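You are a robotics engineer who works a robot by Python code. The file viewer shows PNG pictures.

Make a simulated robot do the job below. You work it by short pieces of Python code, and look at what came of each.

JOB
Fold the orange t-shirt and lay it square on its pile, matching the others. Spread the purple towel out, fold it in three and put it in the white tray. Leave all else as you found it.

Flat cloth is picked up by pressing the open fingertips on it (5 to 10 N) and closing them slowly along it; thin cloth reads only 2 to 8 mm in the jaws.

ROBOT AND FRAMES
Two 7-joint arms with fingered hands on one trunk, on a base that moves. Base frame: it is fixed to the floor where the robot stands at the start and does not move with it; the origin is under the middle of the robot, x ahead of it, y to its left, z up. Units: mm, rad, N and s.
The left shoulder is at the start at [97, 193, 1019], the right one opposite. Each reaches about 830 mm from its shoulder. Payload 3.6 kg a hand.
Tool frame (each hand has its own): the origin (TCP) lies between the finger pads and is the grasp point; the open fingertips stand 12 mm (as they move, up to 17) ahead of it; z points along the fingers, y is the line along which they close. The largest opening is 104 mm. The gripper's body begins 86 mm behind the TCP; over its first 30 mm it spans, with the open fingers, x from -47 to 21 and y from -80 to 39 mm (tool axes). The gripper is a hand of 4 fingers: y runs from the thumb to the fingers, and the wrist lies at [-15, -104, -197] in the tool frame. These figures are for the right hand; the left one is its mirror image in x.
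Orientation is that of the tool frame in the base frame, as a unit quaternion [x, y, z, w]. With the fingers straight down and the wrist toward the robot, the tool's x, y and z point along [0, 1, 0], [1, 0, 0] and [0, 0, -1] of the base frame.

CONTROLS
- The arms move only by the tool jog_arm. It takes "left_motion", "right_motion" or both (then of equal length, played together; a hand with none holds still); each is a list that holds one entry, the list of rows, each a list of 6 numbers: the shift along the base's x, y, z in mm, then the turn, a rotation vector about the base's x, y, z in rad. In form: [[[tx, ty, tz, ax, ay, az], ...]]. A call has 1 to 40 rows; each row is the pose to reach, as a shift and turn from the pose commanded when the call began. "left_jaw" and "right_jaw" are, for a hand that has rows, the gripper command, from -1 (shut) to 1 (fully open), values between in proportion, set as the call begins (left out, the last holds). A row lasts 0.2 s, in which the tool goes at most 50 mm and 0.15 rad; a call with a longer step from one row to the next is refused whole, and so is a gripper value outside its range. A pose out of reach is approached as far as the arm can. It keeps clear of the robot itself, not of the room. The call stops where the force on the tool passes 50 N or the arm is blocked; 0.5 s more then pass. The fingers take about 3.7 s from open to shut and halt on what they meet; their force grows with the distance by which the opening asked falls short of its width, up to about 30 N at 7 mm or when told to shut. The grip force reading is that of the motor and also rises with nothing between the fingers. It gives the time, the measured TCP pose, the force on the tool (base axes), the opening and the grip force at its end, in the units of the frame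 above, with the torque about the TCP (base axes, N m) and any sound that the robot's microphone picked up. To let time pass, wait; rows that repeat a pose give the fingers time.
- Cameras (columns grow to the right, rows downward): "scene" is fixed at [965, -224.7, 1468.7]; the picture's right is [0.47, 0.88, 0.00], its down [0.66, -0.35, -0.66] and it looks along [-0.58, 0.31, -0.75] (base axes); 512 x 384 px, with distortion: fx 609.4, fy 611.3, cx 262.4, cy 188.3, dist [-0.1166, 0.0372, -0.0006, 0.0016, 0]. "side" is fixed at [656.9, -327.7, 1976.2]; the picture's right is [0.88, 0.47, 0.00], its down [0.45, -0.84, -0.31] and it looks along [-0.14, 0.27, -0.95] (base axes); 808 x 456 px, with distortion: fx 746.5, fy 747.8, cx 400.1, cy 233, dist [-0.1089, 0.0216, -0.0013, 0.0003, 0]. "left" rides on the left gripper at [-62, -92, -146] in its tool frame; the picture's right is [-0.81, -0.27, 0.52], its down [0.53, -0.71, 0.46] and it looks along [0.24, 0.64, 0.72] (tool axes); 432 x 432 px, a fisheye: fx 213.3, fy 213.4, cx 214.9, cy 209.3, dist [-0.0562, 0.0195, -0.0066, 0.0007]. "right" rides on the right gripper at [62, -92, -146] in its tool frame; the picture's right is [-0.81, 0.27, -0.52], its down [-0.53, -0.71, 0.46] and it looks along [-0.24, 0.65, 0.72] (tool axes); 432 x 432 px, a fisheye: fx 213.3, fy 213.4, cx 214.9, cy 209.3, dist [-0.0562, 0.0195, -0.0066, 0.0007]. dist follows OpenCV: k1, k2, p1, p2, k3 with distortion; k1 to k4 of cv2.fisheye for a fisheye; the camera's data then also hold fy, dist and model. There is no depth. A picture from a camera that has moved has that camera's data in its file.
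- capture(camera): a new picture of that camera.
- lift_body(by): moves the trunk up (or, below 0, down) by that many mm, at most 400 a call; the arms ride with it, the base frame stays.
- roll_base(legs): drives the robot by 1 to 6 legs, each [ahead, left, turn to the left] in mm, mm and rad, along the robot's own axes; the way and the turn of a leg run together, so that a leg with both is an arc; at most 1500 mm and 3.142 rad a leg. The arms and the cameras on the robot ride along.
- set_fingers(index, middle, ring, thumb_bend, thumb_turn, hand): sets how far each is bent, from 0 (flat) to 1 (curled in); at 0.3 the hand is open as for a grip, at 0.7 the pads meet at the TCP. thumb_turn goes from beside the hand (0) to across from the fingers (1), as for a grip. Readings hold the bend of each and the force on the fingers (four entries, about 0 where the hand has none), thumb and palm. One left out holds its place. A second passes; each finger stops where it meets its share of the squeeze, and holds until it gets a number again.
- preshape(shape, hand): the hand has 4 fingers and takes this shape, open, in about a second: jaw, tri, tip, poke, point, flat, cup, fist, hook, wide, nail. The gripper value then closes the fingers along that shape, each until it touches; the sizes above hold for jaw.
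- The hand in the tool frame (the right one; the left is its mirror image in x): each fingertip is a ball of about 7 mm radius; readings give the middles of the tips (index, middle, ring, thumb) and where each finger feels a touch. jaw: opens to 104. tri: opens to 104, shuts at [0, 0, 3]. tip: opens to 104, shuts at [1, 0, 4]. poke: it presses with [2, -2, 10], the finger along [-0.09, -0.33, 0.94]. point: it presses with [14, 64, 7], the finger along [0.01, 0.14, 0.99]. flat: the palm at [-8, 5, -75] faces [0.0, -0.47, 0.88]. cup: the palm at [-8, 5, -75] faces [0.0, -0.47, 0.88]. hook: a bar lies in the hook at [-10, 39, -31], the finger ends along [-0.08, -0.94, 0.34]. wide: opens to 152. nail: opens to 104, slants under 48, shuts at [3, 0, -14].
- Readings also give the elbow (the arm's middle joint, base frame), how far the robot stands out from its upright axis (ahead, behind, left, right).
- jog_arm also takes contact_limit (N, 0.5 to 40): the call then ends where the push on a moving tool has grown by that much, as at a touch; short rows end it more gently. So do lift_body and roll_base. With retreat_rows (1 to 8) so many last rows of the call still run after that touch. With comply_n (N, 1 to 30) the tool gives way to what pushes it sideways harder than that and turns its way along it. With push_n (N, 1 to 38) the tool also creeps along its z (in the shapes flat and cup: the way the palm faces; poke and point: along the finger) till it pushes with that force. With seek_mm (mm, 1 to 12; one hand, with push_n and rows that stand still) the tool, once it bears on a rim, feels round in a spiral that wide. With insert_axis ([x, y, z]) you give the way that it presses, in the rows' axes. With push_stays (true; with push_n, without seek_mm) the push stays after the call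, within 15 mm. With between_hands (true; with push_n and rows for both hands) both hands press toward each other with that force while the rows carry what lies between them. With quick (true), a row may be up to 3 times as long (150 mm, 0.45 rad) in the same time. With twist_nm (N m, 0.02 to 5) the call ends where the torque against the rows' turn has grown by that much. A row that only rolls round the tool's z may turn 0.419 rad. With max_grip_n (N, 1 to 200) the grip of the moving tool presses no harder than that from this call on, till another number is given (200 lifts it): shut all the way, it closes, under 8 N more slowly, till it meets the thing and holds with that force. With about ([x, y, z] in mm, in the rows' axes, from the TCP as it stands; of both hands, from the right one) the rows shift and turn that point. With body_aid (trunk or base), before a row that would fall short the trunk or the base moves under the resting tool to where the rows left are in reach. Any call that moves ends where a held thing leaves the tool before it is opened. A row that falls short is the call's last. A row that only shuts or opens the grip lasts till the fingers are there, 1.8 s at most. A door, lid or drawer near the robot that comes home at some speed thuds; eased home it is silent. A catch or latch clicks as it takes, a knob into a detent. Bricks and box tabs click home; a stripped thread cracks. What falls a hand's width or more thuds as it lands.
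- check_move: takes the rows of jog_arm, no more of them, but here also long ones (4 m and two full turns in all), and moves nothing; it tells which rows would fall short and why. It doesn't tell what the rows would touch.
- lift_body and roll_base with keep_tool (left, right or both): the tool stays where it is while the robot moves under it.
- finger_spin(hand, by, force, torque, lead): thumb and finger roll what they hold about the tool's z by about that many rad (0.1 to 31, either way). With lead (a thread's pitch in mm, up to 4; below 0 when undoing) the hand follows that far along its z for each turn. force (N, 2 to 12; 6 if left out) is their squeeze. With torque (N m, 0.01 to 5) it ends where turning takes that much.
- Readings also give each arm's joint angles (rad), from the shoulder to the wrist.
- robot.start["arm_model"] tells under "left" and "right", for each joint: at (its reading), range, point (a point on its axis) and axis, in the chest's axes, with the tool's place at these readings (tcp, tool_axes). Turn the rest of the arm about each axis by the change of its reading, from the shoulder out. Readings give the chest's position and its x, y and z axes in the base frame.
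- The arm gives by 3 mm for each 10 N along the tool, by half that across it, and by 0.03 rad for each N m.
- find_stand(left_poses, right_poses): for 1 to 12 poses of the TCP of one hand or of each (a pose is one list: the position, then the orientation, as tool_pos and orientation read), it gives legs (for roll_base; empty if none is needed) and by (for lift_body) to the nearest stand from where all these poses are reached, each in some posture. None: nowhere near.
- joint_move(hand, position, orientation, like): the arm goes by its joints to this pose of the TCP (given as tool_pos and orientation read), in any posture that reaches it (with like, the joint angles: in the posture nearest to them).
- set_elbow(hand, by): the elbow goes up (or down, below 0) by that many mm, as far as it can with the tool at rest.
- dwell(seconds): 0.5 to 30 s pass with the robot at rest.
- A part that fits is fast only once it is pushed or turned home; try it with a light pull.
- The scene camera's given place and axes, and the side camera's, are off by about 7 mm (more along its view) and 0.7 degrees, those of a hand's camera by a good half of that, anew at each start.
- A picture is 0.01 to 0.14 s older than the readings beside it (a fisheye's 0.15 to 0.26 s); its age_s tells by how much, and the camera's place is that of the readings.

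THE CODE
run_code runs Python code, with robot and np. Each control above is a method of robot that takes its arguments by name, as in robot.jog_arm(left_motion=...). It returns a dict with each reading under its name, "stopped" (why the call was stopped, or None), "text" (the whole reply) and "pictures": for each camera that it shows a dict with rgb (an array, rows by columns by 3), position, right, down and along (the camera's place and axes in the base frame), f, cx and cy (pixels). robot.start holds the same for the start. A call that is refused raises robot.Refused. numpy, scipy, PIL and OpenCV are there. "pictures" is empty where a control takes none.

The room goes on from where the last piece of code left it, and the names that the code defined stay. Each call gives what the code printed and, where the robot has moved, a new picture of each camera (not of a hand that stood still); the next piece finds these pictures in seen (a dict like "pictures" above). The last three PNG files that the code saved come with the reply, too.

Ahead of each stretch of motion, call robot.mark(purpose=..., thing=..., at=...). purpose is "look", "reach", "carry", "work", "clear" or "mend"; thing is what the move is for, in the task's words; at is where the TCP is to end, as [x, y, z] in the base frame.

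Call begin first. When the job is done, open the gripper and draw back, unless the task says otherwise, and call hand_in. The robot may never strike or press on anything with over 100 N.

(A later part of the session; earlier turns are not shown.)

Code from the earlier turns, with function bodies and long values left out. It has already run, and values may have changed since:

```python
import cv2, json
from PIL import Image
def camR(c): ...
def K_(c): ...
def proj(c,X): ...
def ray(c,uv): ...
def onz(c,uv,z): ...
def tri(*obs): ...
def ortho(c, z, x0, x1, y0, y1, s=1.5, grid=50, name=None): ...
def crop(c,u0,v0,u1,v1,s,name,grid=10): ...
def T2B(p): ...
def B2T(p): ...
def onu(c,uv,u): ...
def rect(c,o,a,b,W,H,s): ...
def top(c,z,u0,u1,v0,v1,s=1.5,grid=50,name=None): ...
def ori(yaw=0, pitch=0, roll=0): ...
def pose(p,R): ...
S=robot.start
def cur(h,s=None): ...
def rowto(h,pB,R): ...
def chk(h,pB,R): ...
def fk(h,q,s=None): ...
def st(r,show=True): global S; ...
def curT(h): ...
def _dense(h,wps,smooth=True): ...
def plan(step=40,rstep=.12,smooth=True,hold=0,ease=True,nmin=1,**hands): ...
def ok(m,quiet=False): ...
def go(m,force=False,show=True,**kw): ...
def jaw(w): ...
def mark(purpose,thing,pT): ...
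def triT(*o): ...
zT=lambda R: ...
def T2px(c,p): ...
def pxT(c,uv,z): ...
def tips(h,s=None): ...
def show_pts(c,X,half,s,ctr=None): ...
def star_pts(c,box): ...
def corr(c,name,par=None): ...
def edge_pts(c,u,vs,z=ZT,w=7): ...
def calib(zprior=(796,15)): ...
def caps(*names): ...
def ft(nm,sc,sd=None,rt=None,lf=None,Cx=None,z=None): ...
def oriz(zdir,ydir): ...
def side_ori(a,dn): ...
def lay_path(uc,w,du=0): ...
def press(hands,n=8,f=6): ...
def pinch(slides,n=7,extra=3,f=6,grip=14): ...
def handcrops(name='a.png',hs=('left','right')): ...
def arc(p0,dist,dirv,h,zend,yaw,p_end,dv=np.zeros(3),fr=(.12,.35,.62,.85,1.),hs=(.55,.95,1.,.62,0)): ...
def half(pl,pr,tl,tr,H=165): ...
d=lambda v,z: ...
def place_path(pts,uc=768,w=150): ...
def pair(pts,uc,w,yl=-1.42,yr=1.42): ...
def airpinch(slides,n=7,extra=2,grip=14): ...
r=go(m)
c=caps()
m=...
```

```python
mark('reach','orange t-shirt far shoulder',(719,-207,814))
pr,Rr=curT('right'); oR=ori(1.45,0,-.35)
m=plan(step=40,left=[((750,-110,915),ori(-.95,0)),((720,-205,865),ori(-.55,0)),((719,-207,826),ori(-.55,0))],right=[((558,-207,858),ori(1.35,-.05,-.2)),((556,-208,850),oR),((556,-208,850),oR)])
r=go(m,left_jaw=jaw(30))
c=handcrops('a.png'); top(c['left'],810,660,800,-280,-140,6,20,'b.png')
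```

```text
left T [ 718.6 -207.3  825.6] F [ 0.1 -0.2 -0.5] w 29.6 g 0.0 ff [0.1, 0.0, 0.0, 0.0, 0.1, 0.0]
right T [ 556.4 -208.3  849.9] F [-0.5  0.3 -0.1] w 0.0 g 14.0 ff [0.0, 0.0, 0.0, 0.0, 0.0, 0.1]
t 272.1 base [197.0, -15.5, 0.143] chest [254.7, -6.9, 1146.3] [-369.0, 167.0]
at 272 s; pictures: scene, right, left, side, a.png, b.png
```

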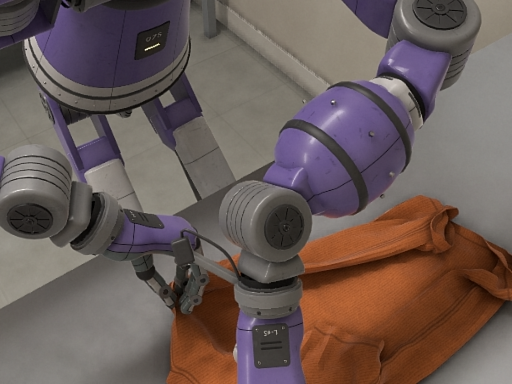

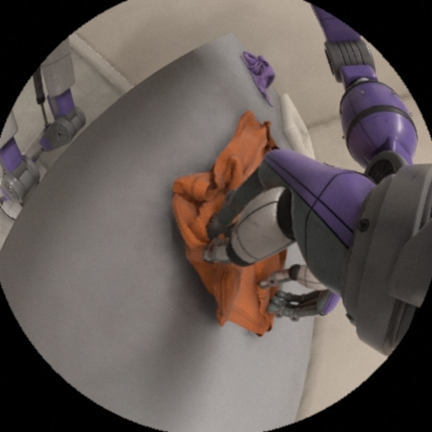

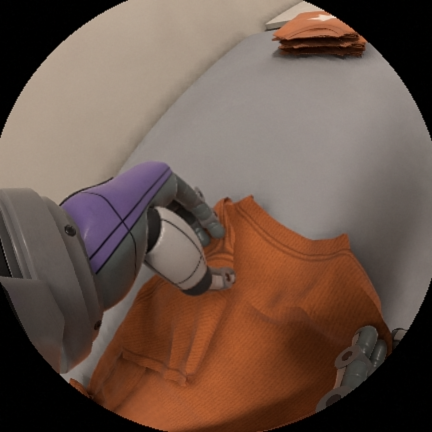

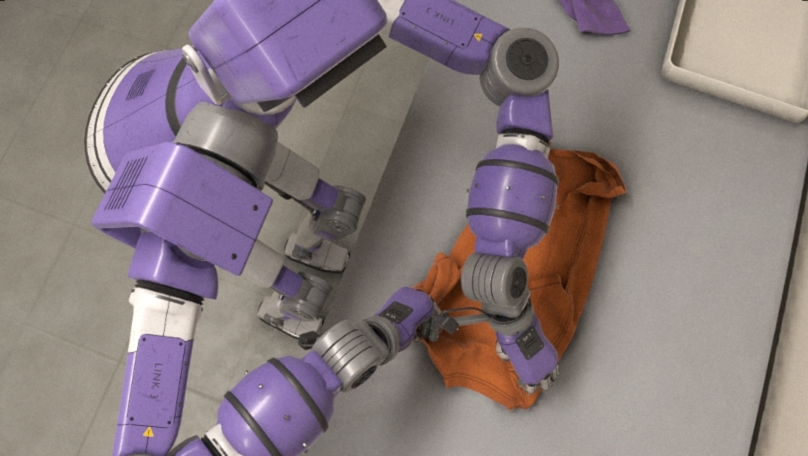

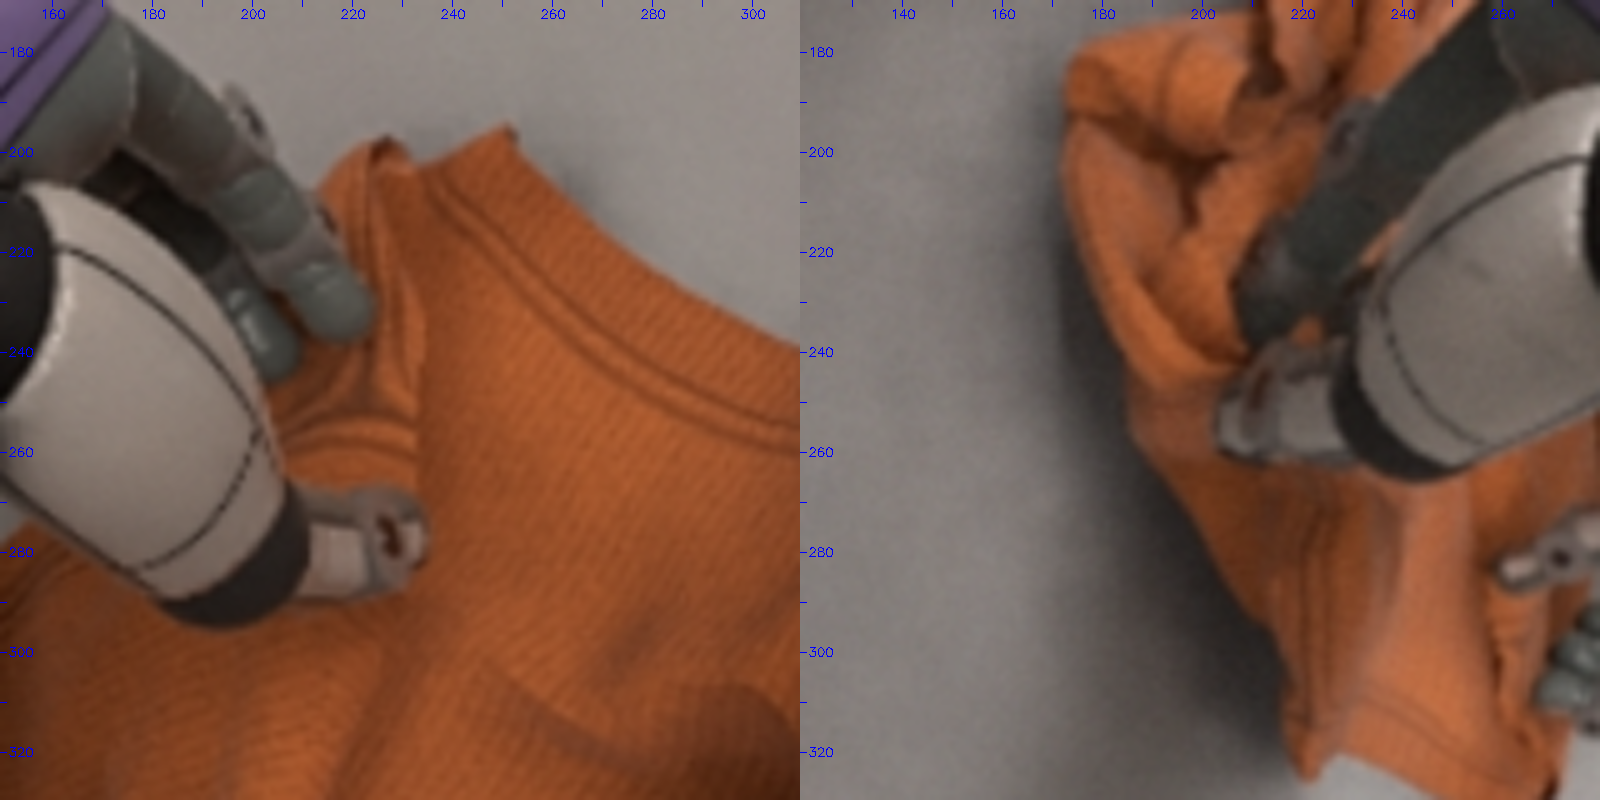

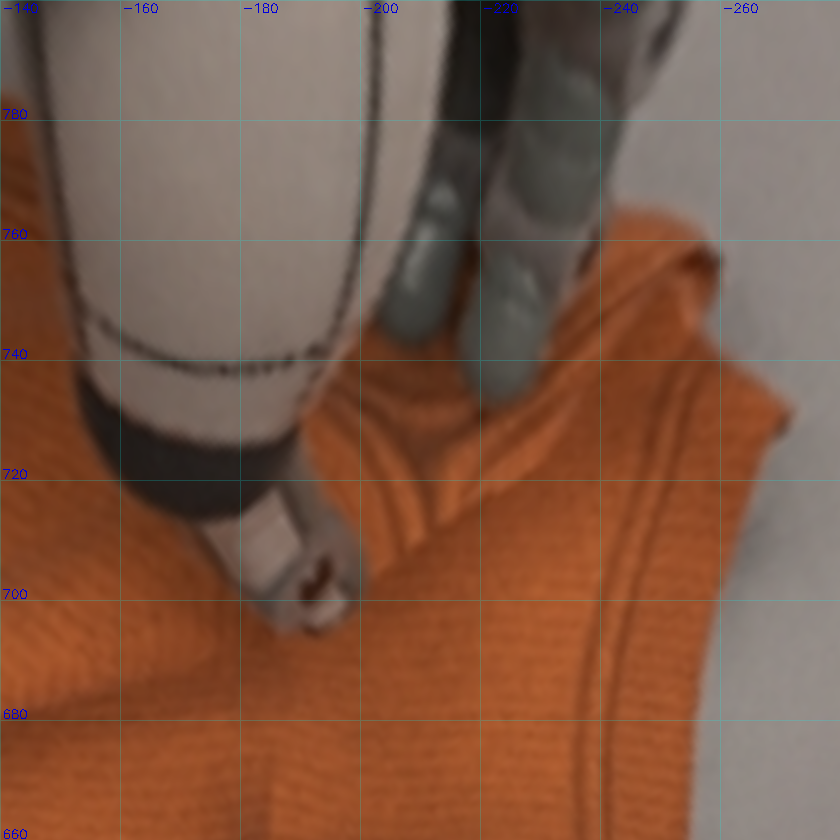

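```python
m=plan(step=10,left=[((721,-205,818),ori(-.55,0))]); r=go(m)
r=pinch({'left':np.array([0.,0,0])},n=6,extra=3,f=2.5)
mark('work','orange t-shirt far shoulder',(745,-205,865))
m=plan(step=18,left=[((724,-205,842),ori(-.58,0)),((745,-205,868),ori(-.85,0))]); r=go(m); print(r['left_fingertips'])
c=handcrops('a.png')
```

```text
left T [ 721.3 -205.   818.4] F [-0.3 -0.3 -0.3] w 29.5 g 0.1 ff [0.0, 0.0, 0.1, 0.0, 0.0, 0.0]
right T [ 556.6 -208.2  850. ] F [-0.5  0.4  0. ] w 0.0 g 14.1 ff [0.1, 0.0, 0.0, 0.0, 0.0, 0.0]
t 272.7 base [197.1, -15.4, 0.143] chest [254.7, -6.9, 1146.3] [-369.0, 167.0]
left T [ 721.8 -204.8  816.4] F [ 0.6 -0.1  2.4] w 0.0 g 14.2 ff [0.1, 0.0, 0.1, 0.0, 0.1, 0.0]
right T [ 556.4 -208.1  850.1] F [-0.3  0.5  0. ] w 0.0 g 14.0 ff [0.0, 0.0, 0.0, 0.1, 0.0, 0.0]
t 276.0 base [197.0, -15.4, 0.143] chest [254.6, -6.8, 1146.3] [-369.0, 167.0]
left [[-7.2, 1.9, 3.9], [11.1, 2.1, 5.5], [29.0, 0.0, 0.7], [-1.1, -10.5, 5.1]]
left T [ 744.6 -204.7  867.9] F [ 0.2  0.3 -0.4] w 0.0 g 14.1 ff [0.1, 0.1, 0.0, 0.1, 0.1, 0.0]
right T [ 556.6 -208.1  850. ] F [-0.5  0.3 -0.1] w 0.0 g 13.5 ff [0.1, 0.1, 0.1, 0.0, 0.1, 0.1]
t 277.4 base [197.1, -15.4, 0.143] chest [254.7, -6.8, 1146.3] [-369.0, 167.0]
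[[-7.2, 1.9, 3.9], [10.6, 0.7, 3.9], [29.0, 0.0, 0.7], [-1.2, -11.1, 4.2]]
at 278 s; pictures: scene, left, side, a.png
```

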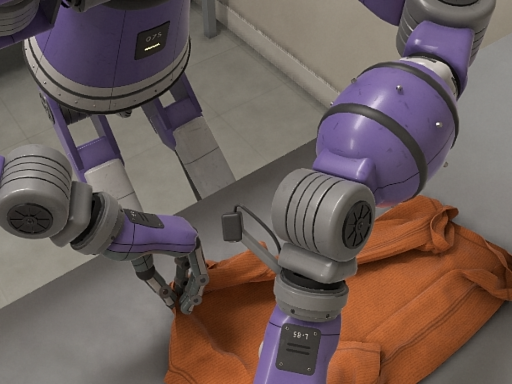

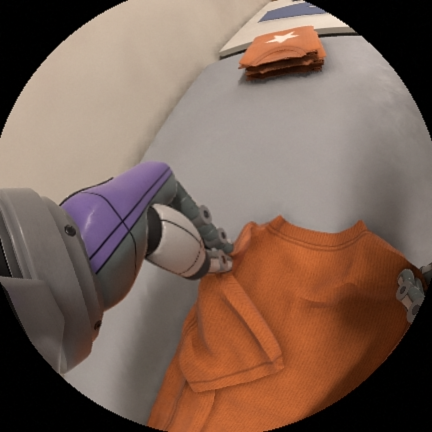

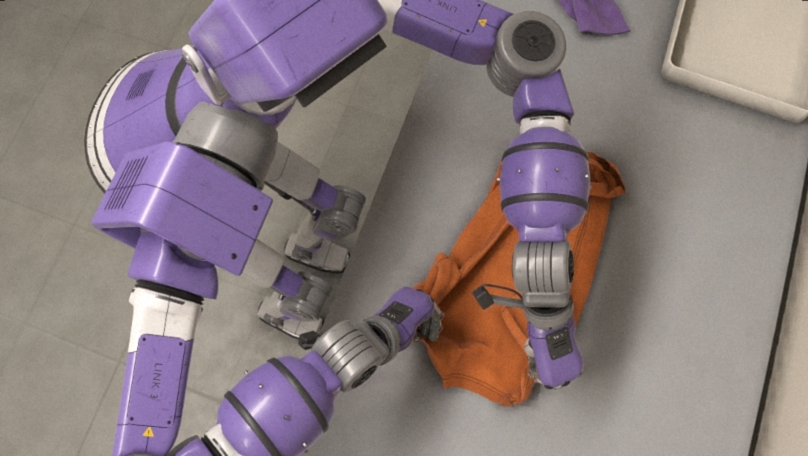

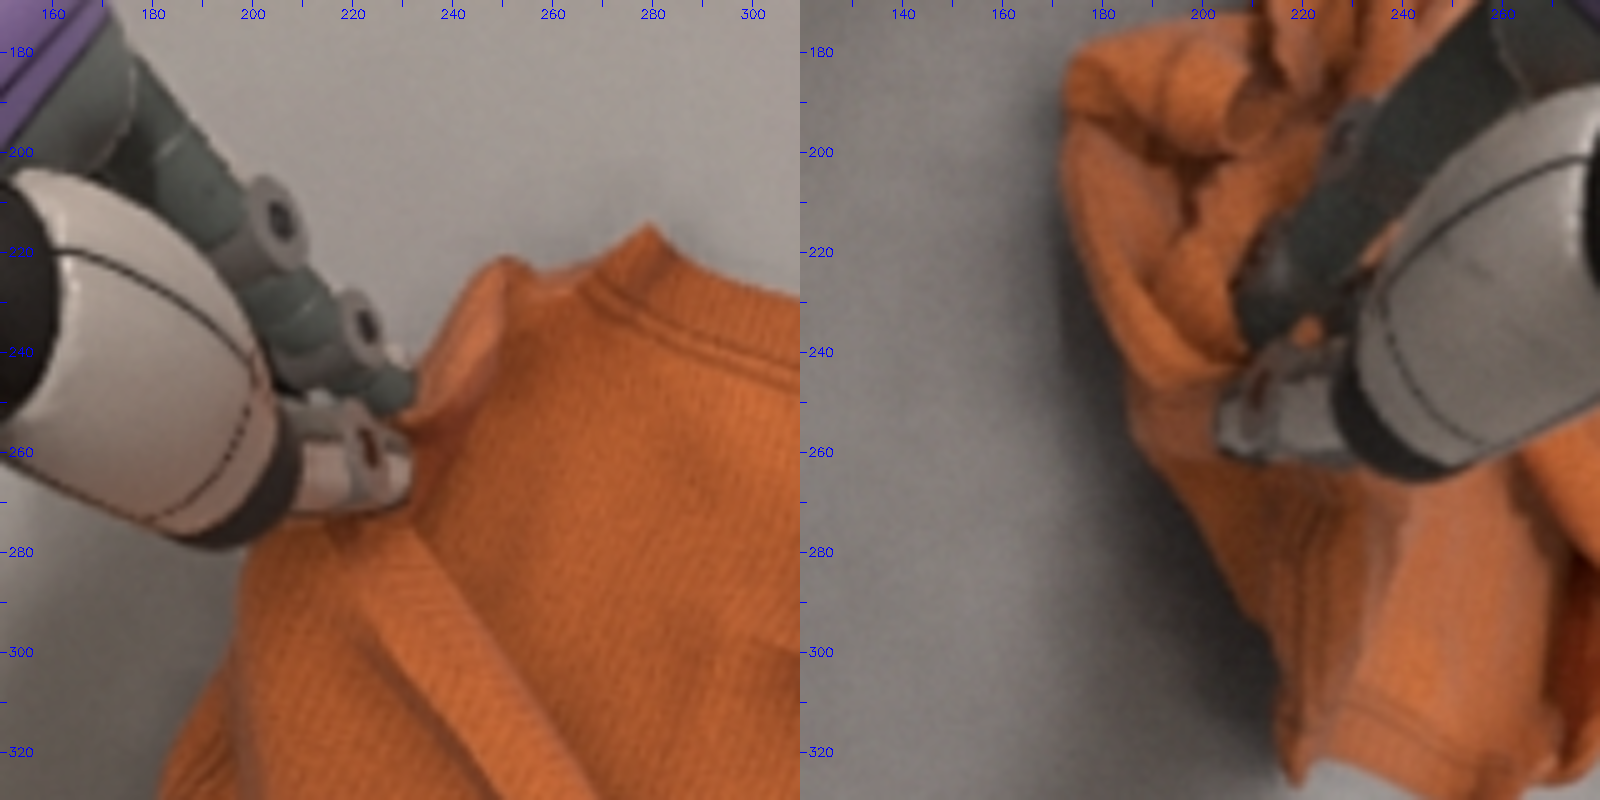

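```python
def pr2(pts,uc,w):
    Lw=[];Rw=[]
    for v,z,pl,pr in pts:
        Lw.append(((uc+w/2,v,z),ori(-1.35,pl))); Rw.append(((uc-w/2,v,z),ori(1.42,pr)))
    return Lw,Rw
for ph in (.5,.7,.9):
    Lw,Rw=pr2([(-190,905,0,0),(-110,1020,ph*.3,ph*.3),(30,1160,ph*.7,ph*.7),(150,1275,ph,ph)],675,246)
    m=plan(step=42,left=Lw,right=Rw); print(ph,len(m['left_motion'][0]),ok(m,True))
```

```text
0.5 18 True
0.7 18 True
0.9 18 True
at 278 s; pictures: scene, side
```

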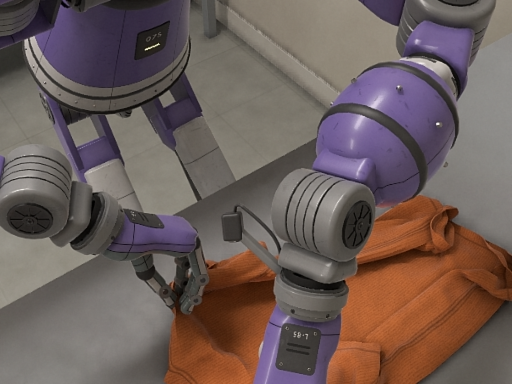

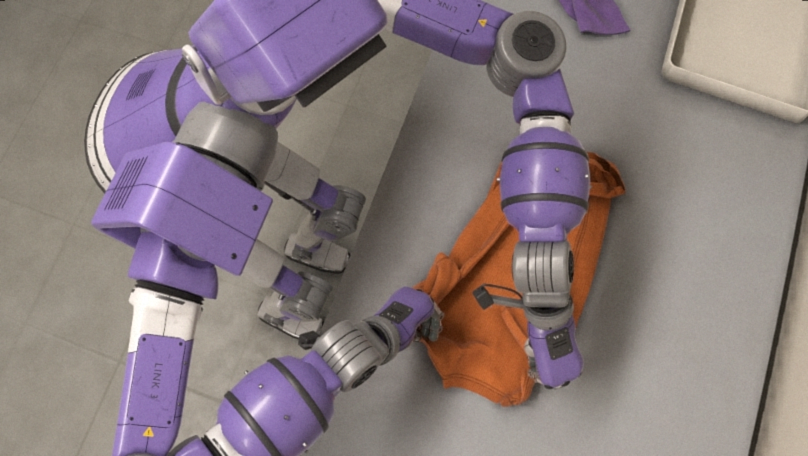

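```python
mark('work','orange t-shirt',(675,-150,960))
Lw,Rw=pr2([(-195,900,0,0),(-150,965,.05,.05)],675,246)
m=plan(step=35,left=Lw,right=Rw); r=go(m); print(r['left_fingertips'],r['right_fingertips'])
```

```text
left T [ 798.  -150.2  964.5] F [-0.2  0.  -0.5] w 0.0 g 13.9 ff [0.1, 0.0, 0.1, 0.1, 0.1, 0.0]
right T [ 551.  -149.7  965.5] F [-0.2  0.  -0.4] w 0.0 g 14.1 ff [0.1, 0.0, 0.0, 0.1, 0.1, 0.0]
t 279.6 base [197.0, -15.5, 0.143] chest [254.8, -6.8, 1145.1] [-369.0, 167.0]
[[-7.2, 1.9, 3.9], [10.6, 0.7, 3.9], [29.0, 0.0, 0.7], [-0.9, -10.4, 3.5]] [[7.9, 4.9, 4.3], [-10.3, 1.6, 4.6], [-28.2, -0.2, -0.5], [-0.8, -9.5, 4.7]]
at 280 s; pictures: scene, right, left, side
```

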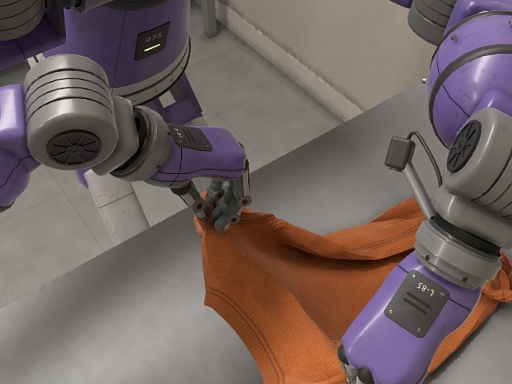

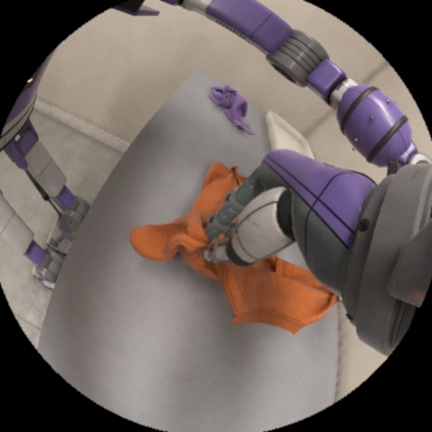

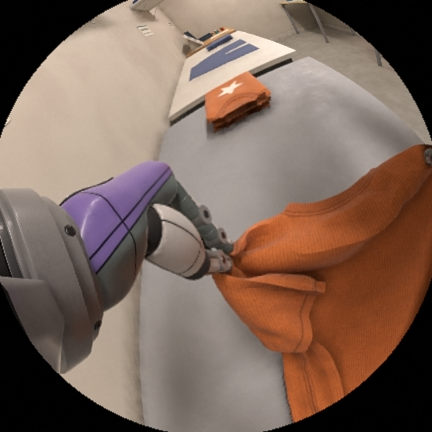

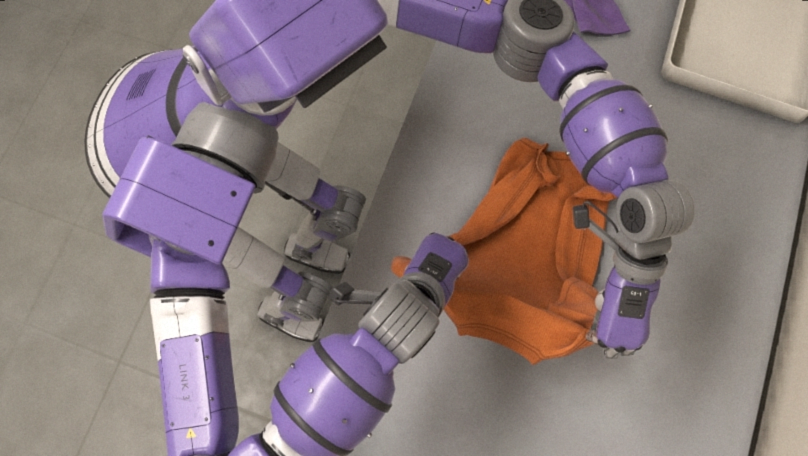

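```python
mark('work','orange t-shirt',(675,170,1275))
Lw,Rw=pr2([(-70,1060,.15,.15),(60,1180,.3,.3),(170,1275,.4,.4)],675,260)
m=plan(step=42,left=Lw,right=Rw); r=go(m); print(r['left_fingertips'],r['right_fingertips'])
```

```text
CHECK: 12 rows ['left hand would fall short: row 11, 12 (row 11: the arm is stretched; short by 9.0 mm and 0.0 rad; the last pose is in reach with the trunk moved by 50.0 mm; with body_aid the robot looks for a place from which the rows are in reach)']
Traceback (most recent call last):
  File "code107", line 4, in <module>
    m=plan(step=42,left=Lw,right=Rw); r=go(m); print(r['left_fingertips'],r['right_fingertips'])
                                        ~~^^^
  File "code10", line 48, in go
    if not force and not ok(m,True): raise RuntimeError('not in reach')
                                     ^^^^^^^^^^^^^^^^^^^^^^^^^^^^^^^^^^
RuntimeError: not in reach
at 280 s; pictures: scene, side
```

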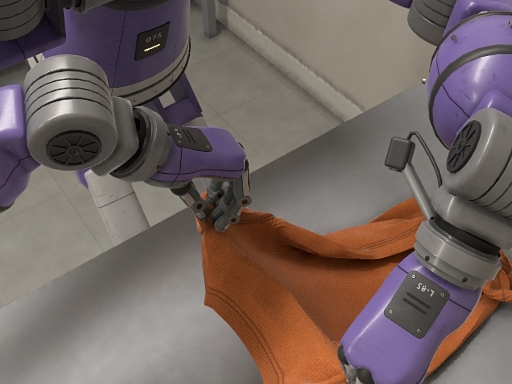

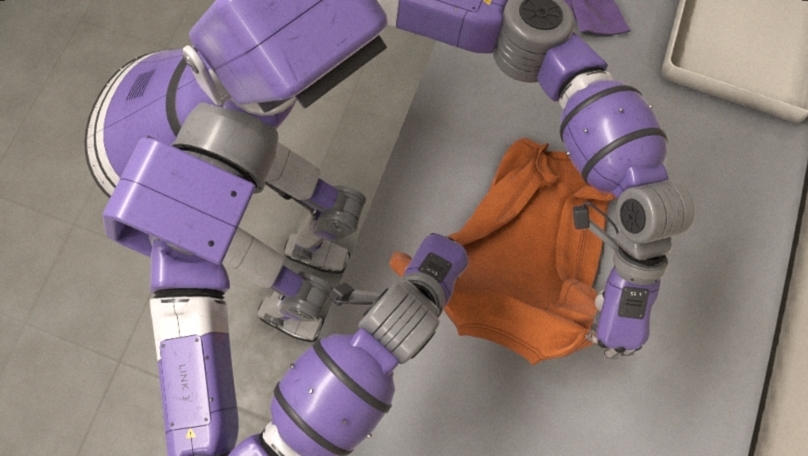

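```python
Lw,Rw=pr2([(-70,1060,.15,.15),(60,1180,.35,.3),(165,1272,.55,.4)],668,260)
m=plan(step=42,left=Lw,right=Rw); r=go(m); print(r['left_fingertips'],r['right_fingertips'])
```

```text
left T [ 796.9  165.1 1272.5] F [ 0.1 -0.1 -1. ] w 0.0 g 13.9 ff [0.1, 0.0, 0.1, 0.0, 0.0, 0.1]
right T [ 538.4  165.  1271.9] F [-0.4  0.3 -0.5] w 0.0 g 14.3 ff [0.0, 0.1, 0.0, 0.0, 0.0, 0.0]
t 284.2 base [197.0, -15.5, 0.143] chest [254.6, -7.0, 1147.2] [-369.0, 167.0]
[[-7.2, 1.9, 3.9], [10.6, 0.7, 3.9], [29.0, 0.0, 0.7], [-0.9, -10.4, 3.5]] [[7.9, 4.9, 4.3], [-10.3, 1.6, 4.6], [-28.2, -0.2, -0.5], [-0.8, -9.5, 4.7]]
at 284 s; pictures: scene, right, left, side
```

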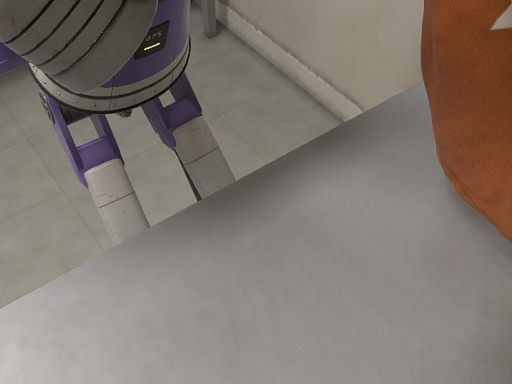

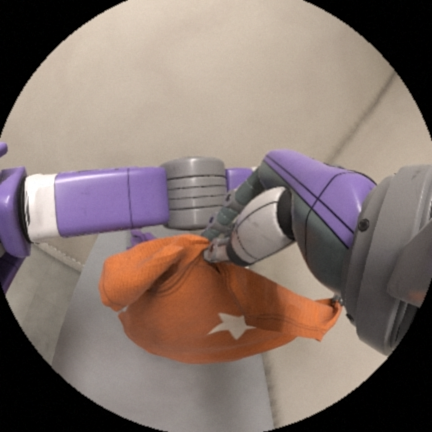

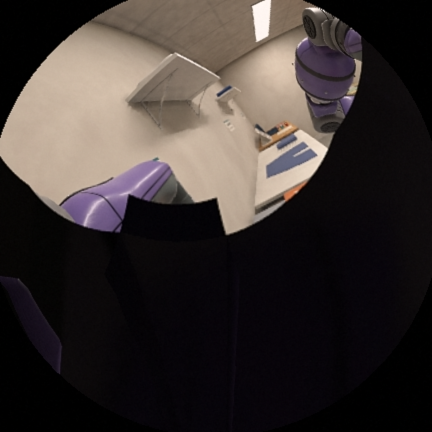

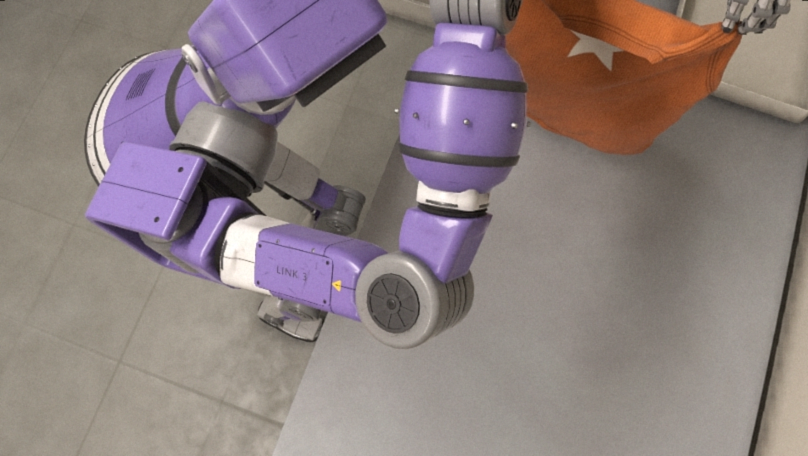

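```python
c=caps()
crop(c['side'],480,0,808,200,3.5,'a.png')
crop(c['right'],70,200,360,400,4,'b.png')
print(S['left_elbow'],S['left_joint angles'], B2T(S['left_elbow']), B2T(S['right_elbow']))
```

```text
[484.0, 357.0, 1244.0] [2.428, 0.518, -0.935, 0.435, 2.161, -1.754, -1.019] [ 529.08143409  285.96824316 1244.        ] [ 559.65443539 -249.53739789 1255.        ]
at 287 s; pictures: a.png, b.png
```

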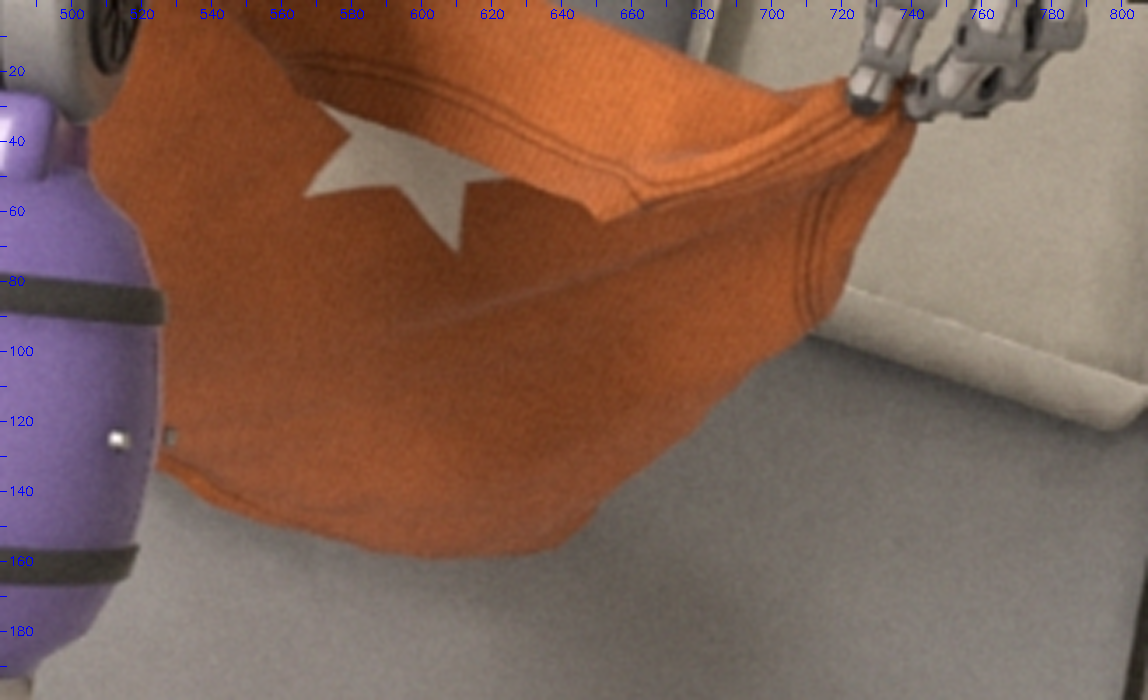

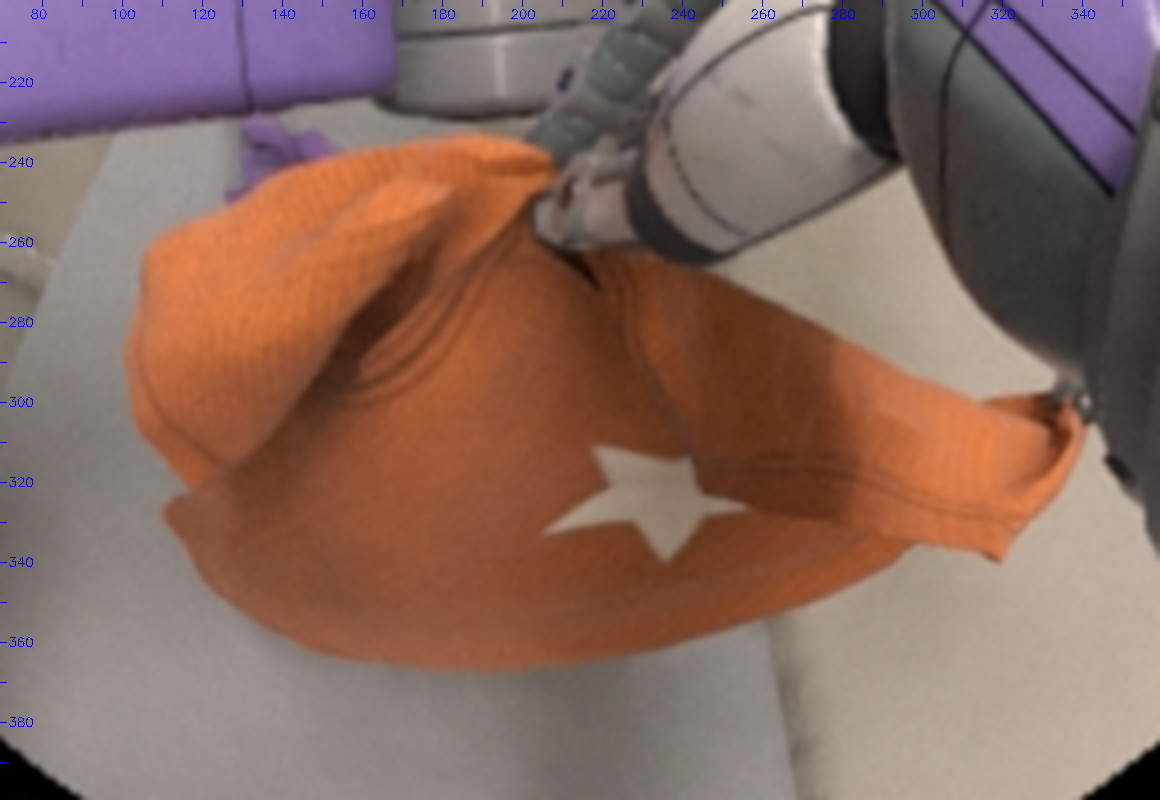

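```python
for uc,ve,yl in [(668,-215,-1.35),(668,-215,-1.1),(672,-205,-1.1),(675,-190,-1.0)]:
    Lw=[];Rw=[]
    for v,z,pl_,pr_,f in [(205,1240,.5,.4,0),(160,1175,.35,.3,.1),(50,1065,.15,.25,.4),(-70,950,0,.2,.7),(ve+45,865,-.05,.15,1),(ve,826,-.05,.1,1)]:
        Lw.append(((uc+130,v,z),ori(-1.35+(yl+1.35)*f,pl_))); Rw.append(((uc-130,v,z),ori(1.42,pr_)))
    m=plan(step=38,left=Lw,right=Rw); o=ok(m,True); print(uc,ve,yl,len(m['left_motion'][0]),o)
    if o: break
```

```text
668 -215 -1.35 19 True
at 288 s; pictures: scene, side
```

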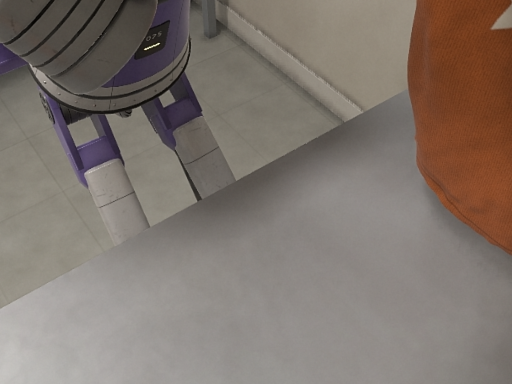

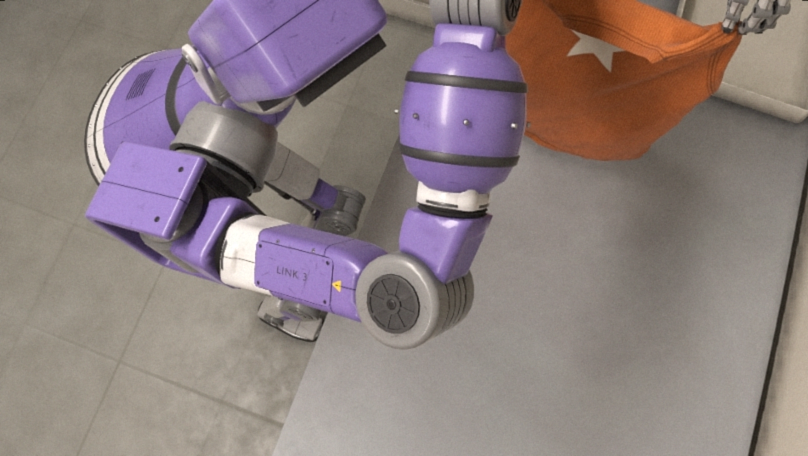

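```python
c=caps('scene','side','right')
for z in (820,840,860,880):
    print(z,[pxT(c['side'],p,z)[:2].round() for p in [(527,134),(560,150),(600,159),(640,158)]],[pxT(c['scene'],p,z)[:2].round() for p in [(418,168),(460,217),(510,254)]],[pxT(c['right'],p,z)[:2].round() for p in [(110,327),(130,352),(180,367)]])
```

```text
820 [array([619., 178.]), array([681., 169.]), array([750., 177.]), array([814., 203.])] [array([565., 196.]), array([666., 175.]), array([749., 181.])] [array([535., 235.]), array([598., 182.]), array([744., 170.])]
840 [array([619., 168.]), array([679., 159.]), array([747., 167.]), array([811., 192.])] [array([576., 179.]), array([674., 159.]), array([754., 165.])] [array([532., 228.]), array([593., 177.]), array([733., 165.])]
860 [array([618., 158.]), array([678., 149.]), array([745., 156.]), array([807., 182.])] [array([588., 162.]), array([682., 143.]), array([760., 148.])] [array([529., 220.]), array([588., 171.]), array([723., 160.])]
880 [array([618., 148.]), array([677., 139.]), array([742., 146.]), array([804., 171.])] [array([598., 145.]), array([690., 126.]), array([765., 132.])] [array([526., 213.]), array([583., 166.]), array([712., 155.])]
at 288 s; pictures: none, as the robot has not moved
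```

```python
uc=666;ve=-218
Lw=[];Rw=[]
for v,z,pl_,pr_ in [(222,1238,.55,.4),(175,1175,.38,.3),(60,1068,.15,.25),(-65,955,0,.2),(ve+45,868,-.05,.15),(ve,826,-.05,.1)]:
    Lw.append(((uc+131,v,z),ori(-1.35,pl_))); Rw.append(((uc-131,v,z),ori(1.42,pr_)))
m=plan(step=34,left=Lw,right=Rw)
mark('work','orange t-shirt',(666,-218,826))
r=go(m); print(r['left_fingertips'],r['right_fingertips'])
c=caps()
top(c['side'],808,420,920,-300,280,2,50,'a.png')
top(c['scene'],808,420,920,-300,280,2,50,'b.png')
Image.fromarray(np.hstack([cv2.resize(c[h]['rgb'],None,fx=1.8,fy=1.8,interpolation=cv2.INTER_CUBIC) for h in ('left','right')])).save('c.png')
```

```text
CHECK: 21 rows ['left hand would fall short: row 2 (row 2: the arm would meet the other arm; short by 24.0 mm and 0.0 rad; another posture of the arm reaches the last pose; with body_aid the robot looks for a place from which the rows are in reach)', 'right hand would fall short: row 2 (row 2: the arm would meet the other arm; short by 22.0 mm and 0.0 rad; another posture of the arm reaches the last pose; with body_aid the robot looks for a place from which the rows are in reach)']
Traceback (most recent call last):
  File "code112", line 8, in <module>
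    r=go(m); print(r['left_fingertips'],r['right_fingertips'])
  File "code10", line 48, in go
    if not force and not ok(m,True): raise RuntimeError('not in reach')
                                     ^^^^^^^^^^^^^^^^^^^^^^^^^^^^^^^^^^
RuntimeError: not in reach
at 288 s; pictures: scene, side
```

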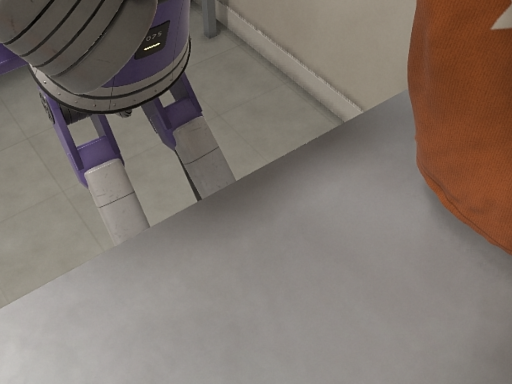

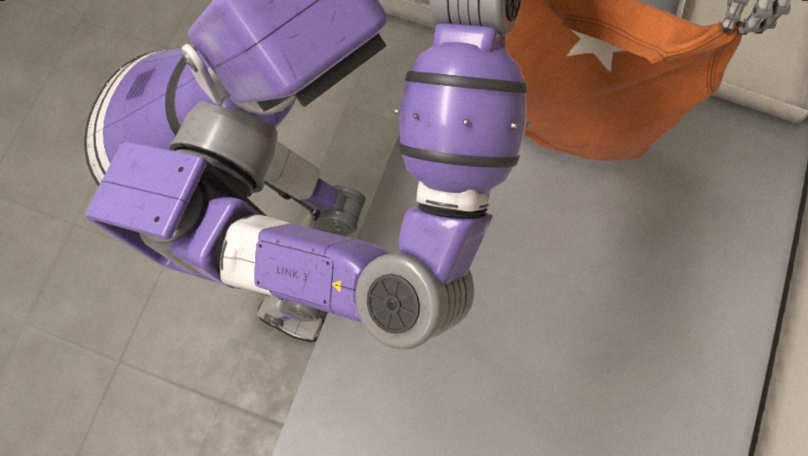

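```python
for uc,ve in [(662,-240),(662,-230),(665,-222),(668,-215)]:
    Lw=[];Rw=[]
    for v,z,pl_,pr_ in [(198,1236,.5,.4),(150,1172,.35,.3),(40,1066,.15,.25),(-80,955,0,.2),(ve+45,868,-.05,.15),(ve,828,-.05,.1)]:
        Lw.append(((uc+130,v,z),ori(-1.35,pl_))); Rw.append(((uc-130,v,z),ori(1.42,pr_)))
    m=plan(step=34,left=Lw,right=Rw); o=ok(m,False); print(uc,ve,o)
    if o: break
mark('work','orange t-shirt',(uc,ve,828))
r=go(m); print(r['left_fingertips'],r['right_fingertips'])
c=caps()
top(c['side'],808,420,920,-300,280,2,50,'a.png')
top(c['scene'],808,420,920,-300,280,2,50,'b.png')
Image.fromarray(np.hstack([cv2.resize(c[h]['rgb'],None,fx=1.8,fy=1.8,interpolation=cv2.INTER_CUBIC) for h in ('left','right')])).save('c.png')
```

```text
CHECK: 21 rows ['every row is in reach']
662 -240 True
left T [ 791.8 -238.2  829.1] F [-0.  -0.2 -0.5] w 0.0 g 13.7 ff [0.0, 0.0, 0.1, 0.0, 0.0, 0.0]
right T [ 532.4 -239.8  827.8] F [-0.5  0.2 -0.3] w 0.0 g 14.0 ff [0.0, 0.0, 0.1, 0.0, 0.0, 0.1]
t 293.3 base [197.0, -15.4, 0.143] chest [255.0, -6.6, 1144.9] [-369.0, 167.0]
[[-7.2, 1.9, 3.9], [10.6, 0.7, 3.9], [29.0, 0.0, 0.7], [-0.9, -10.4, 3.5]] [[7.9, 4.9, 4.3], [-10.3, 1.6, 4.6], [-28.2, -0.2, -0.5], [-0.8, -9.5, 4.7]]
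at 293 s; pictures: scene, right, left, side, a.png, b.png, c.png
```

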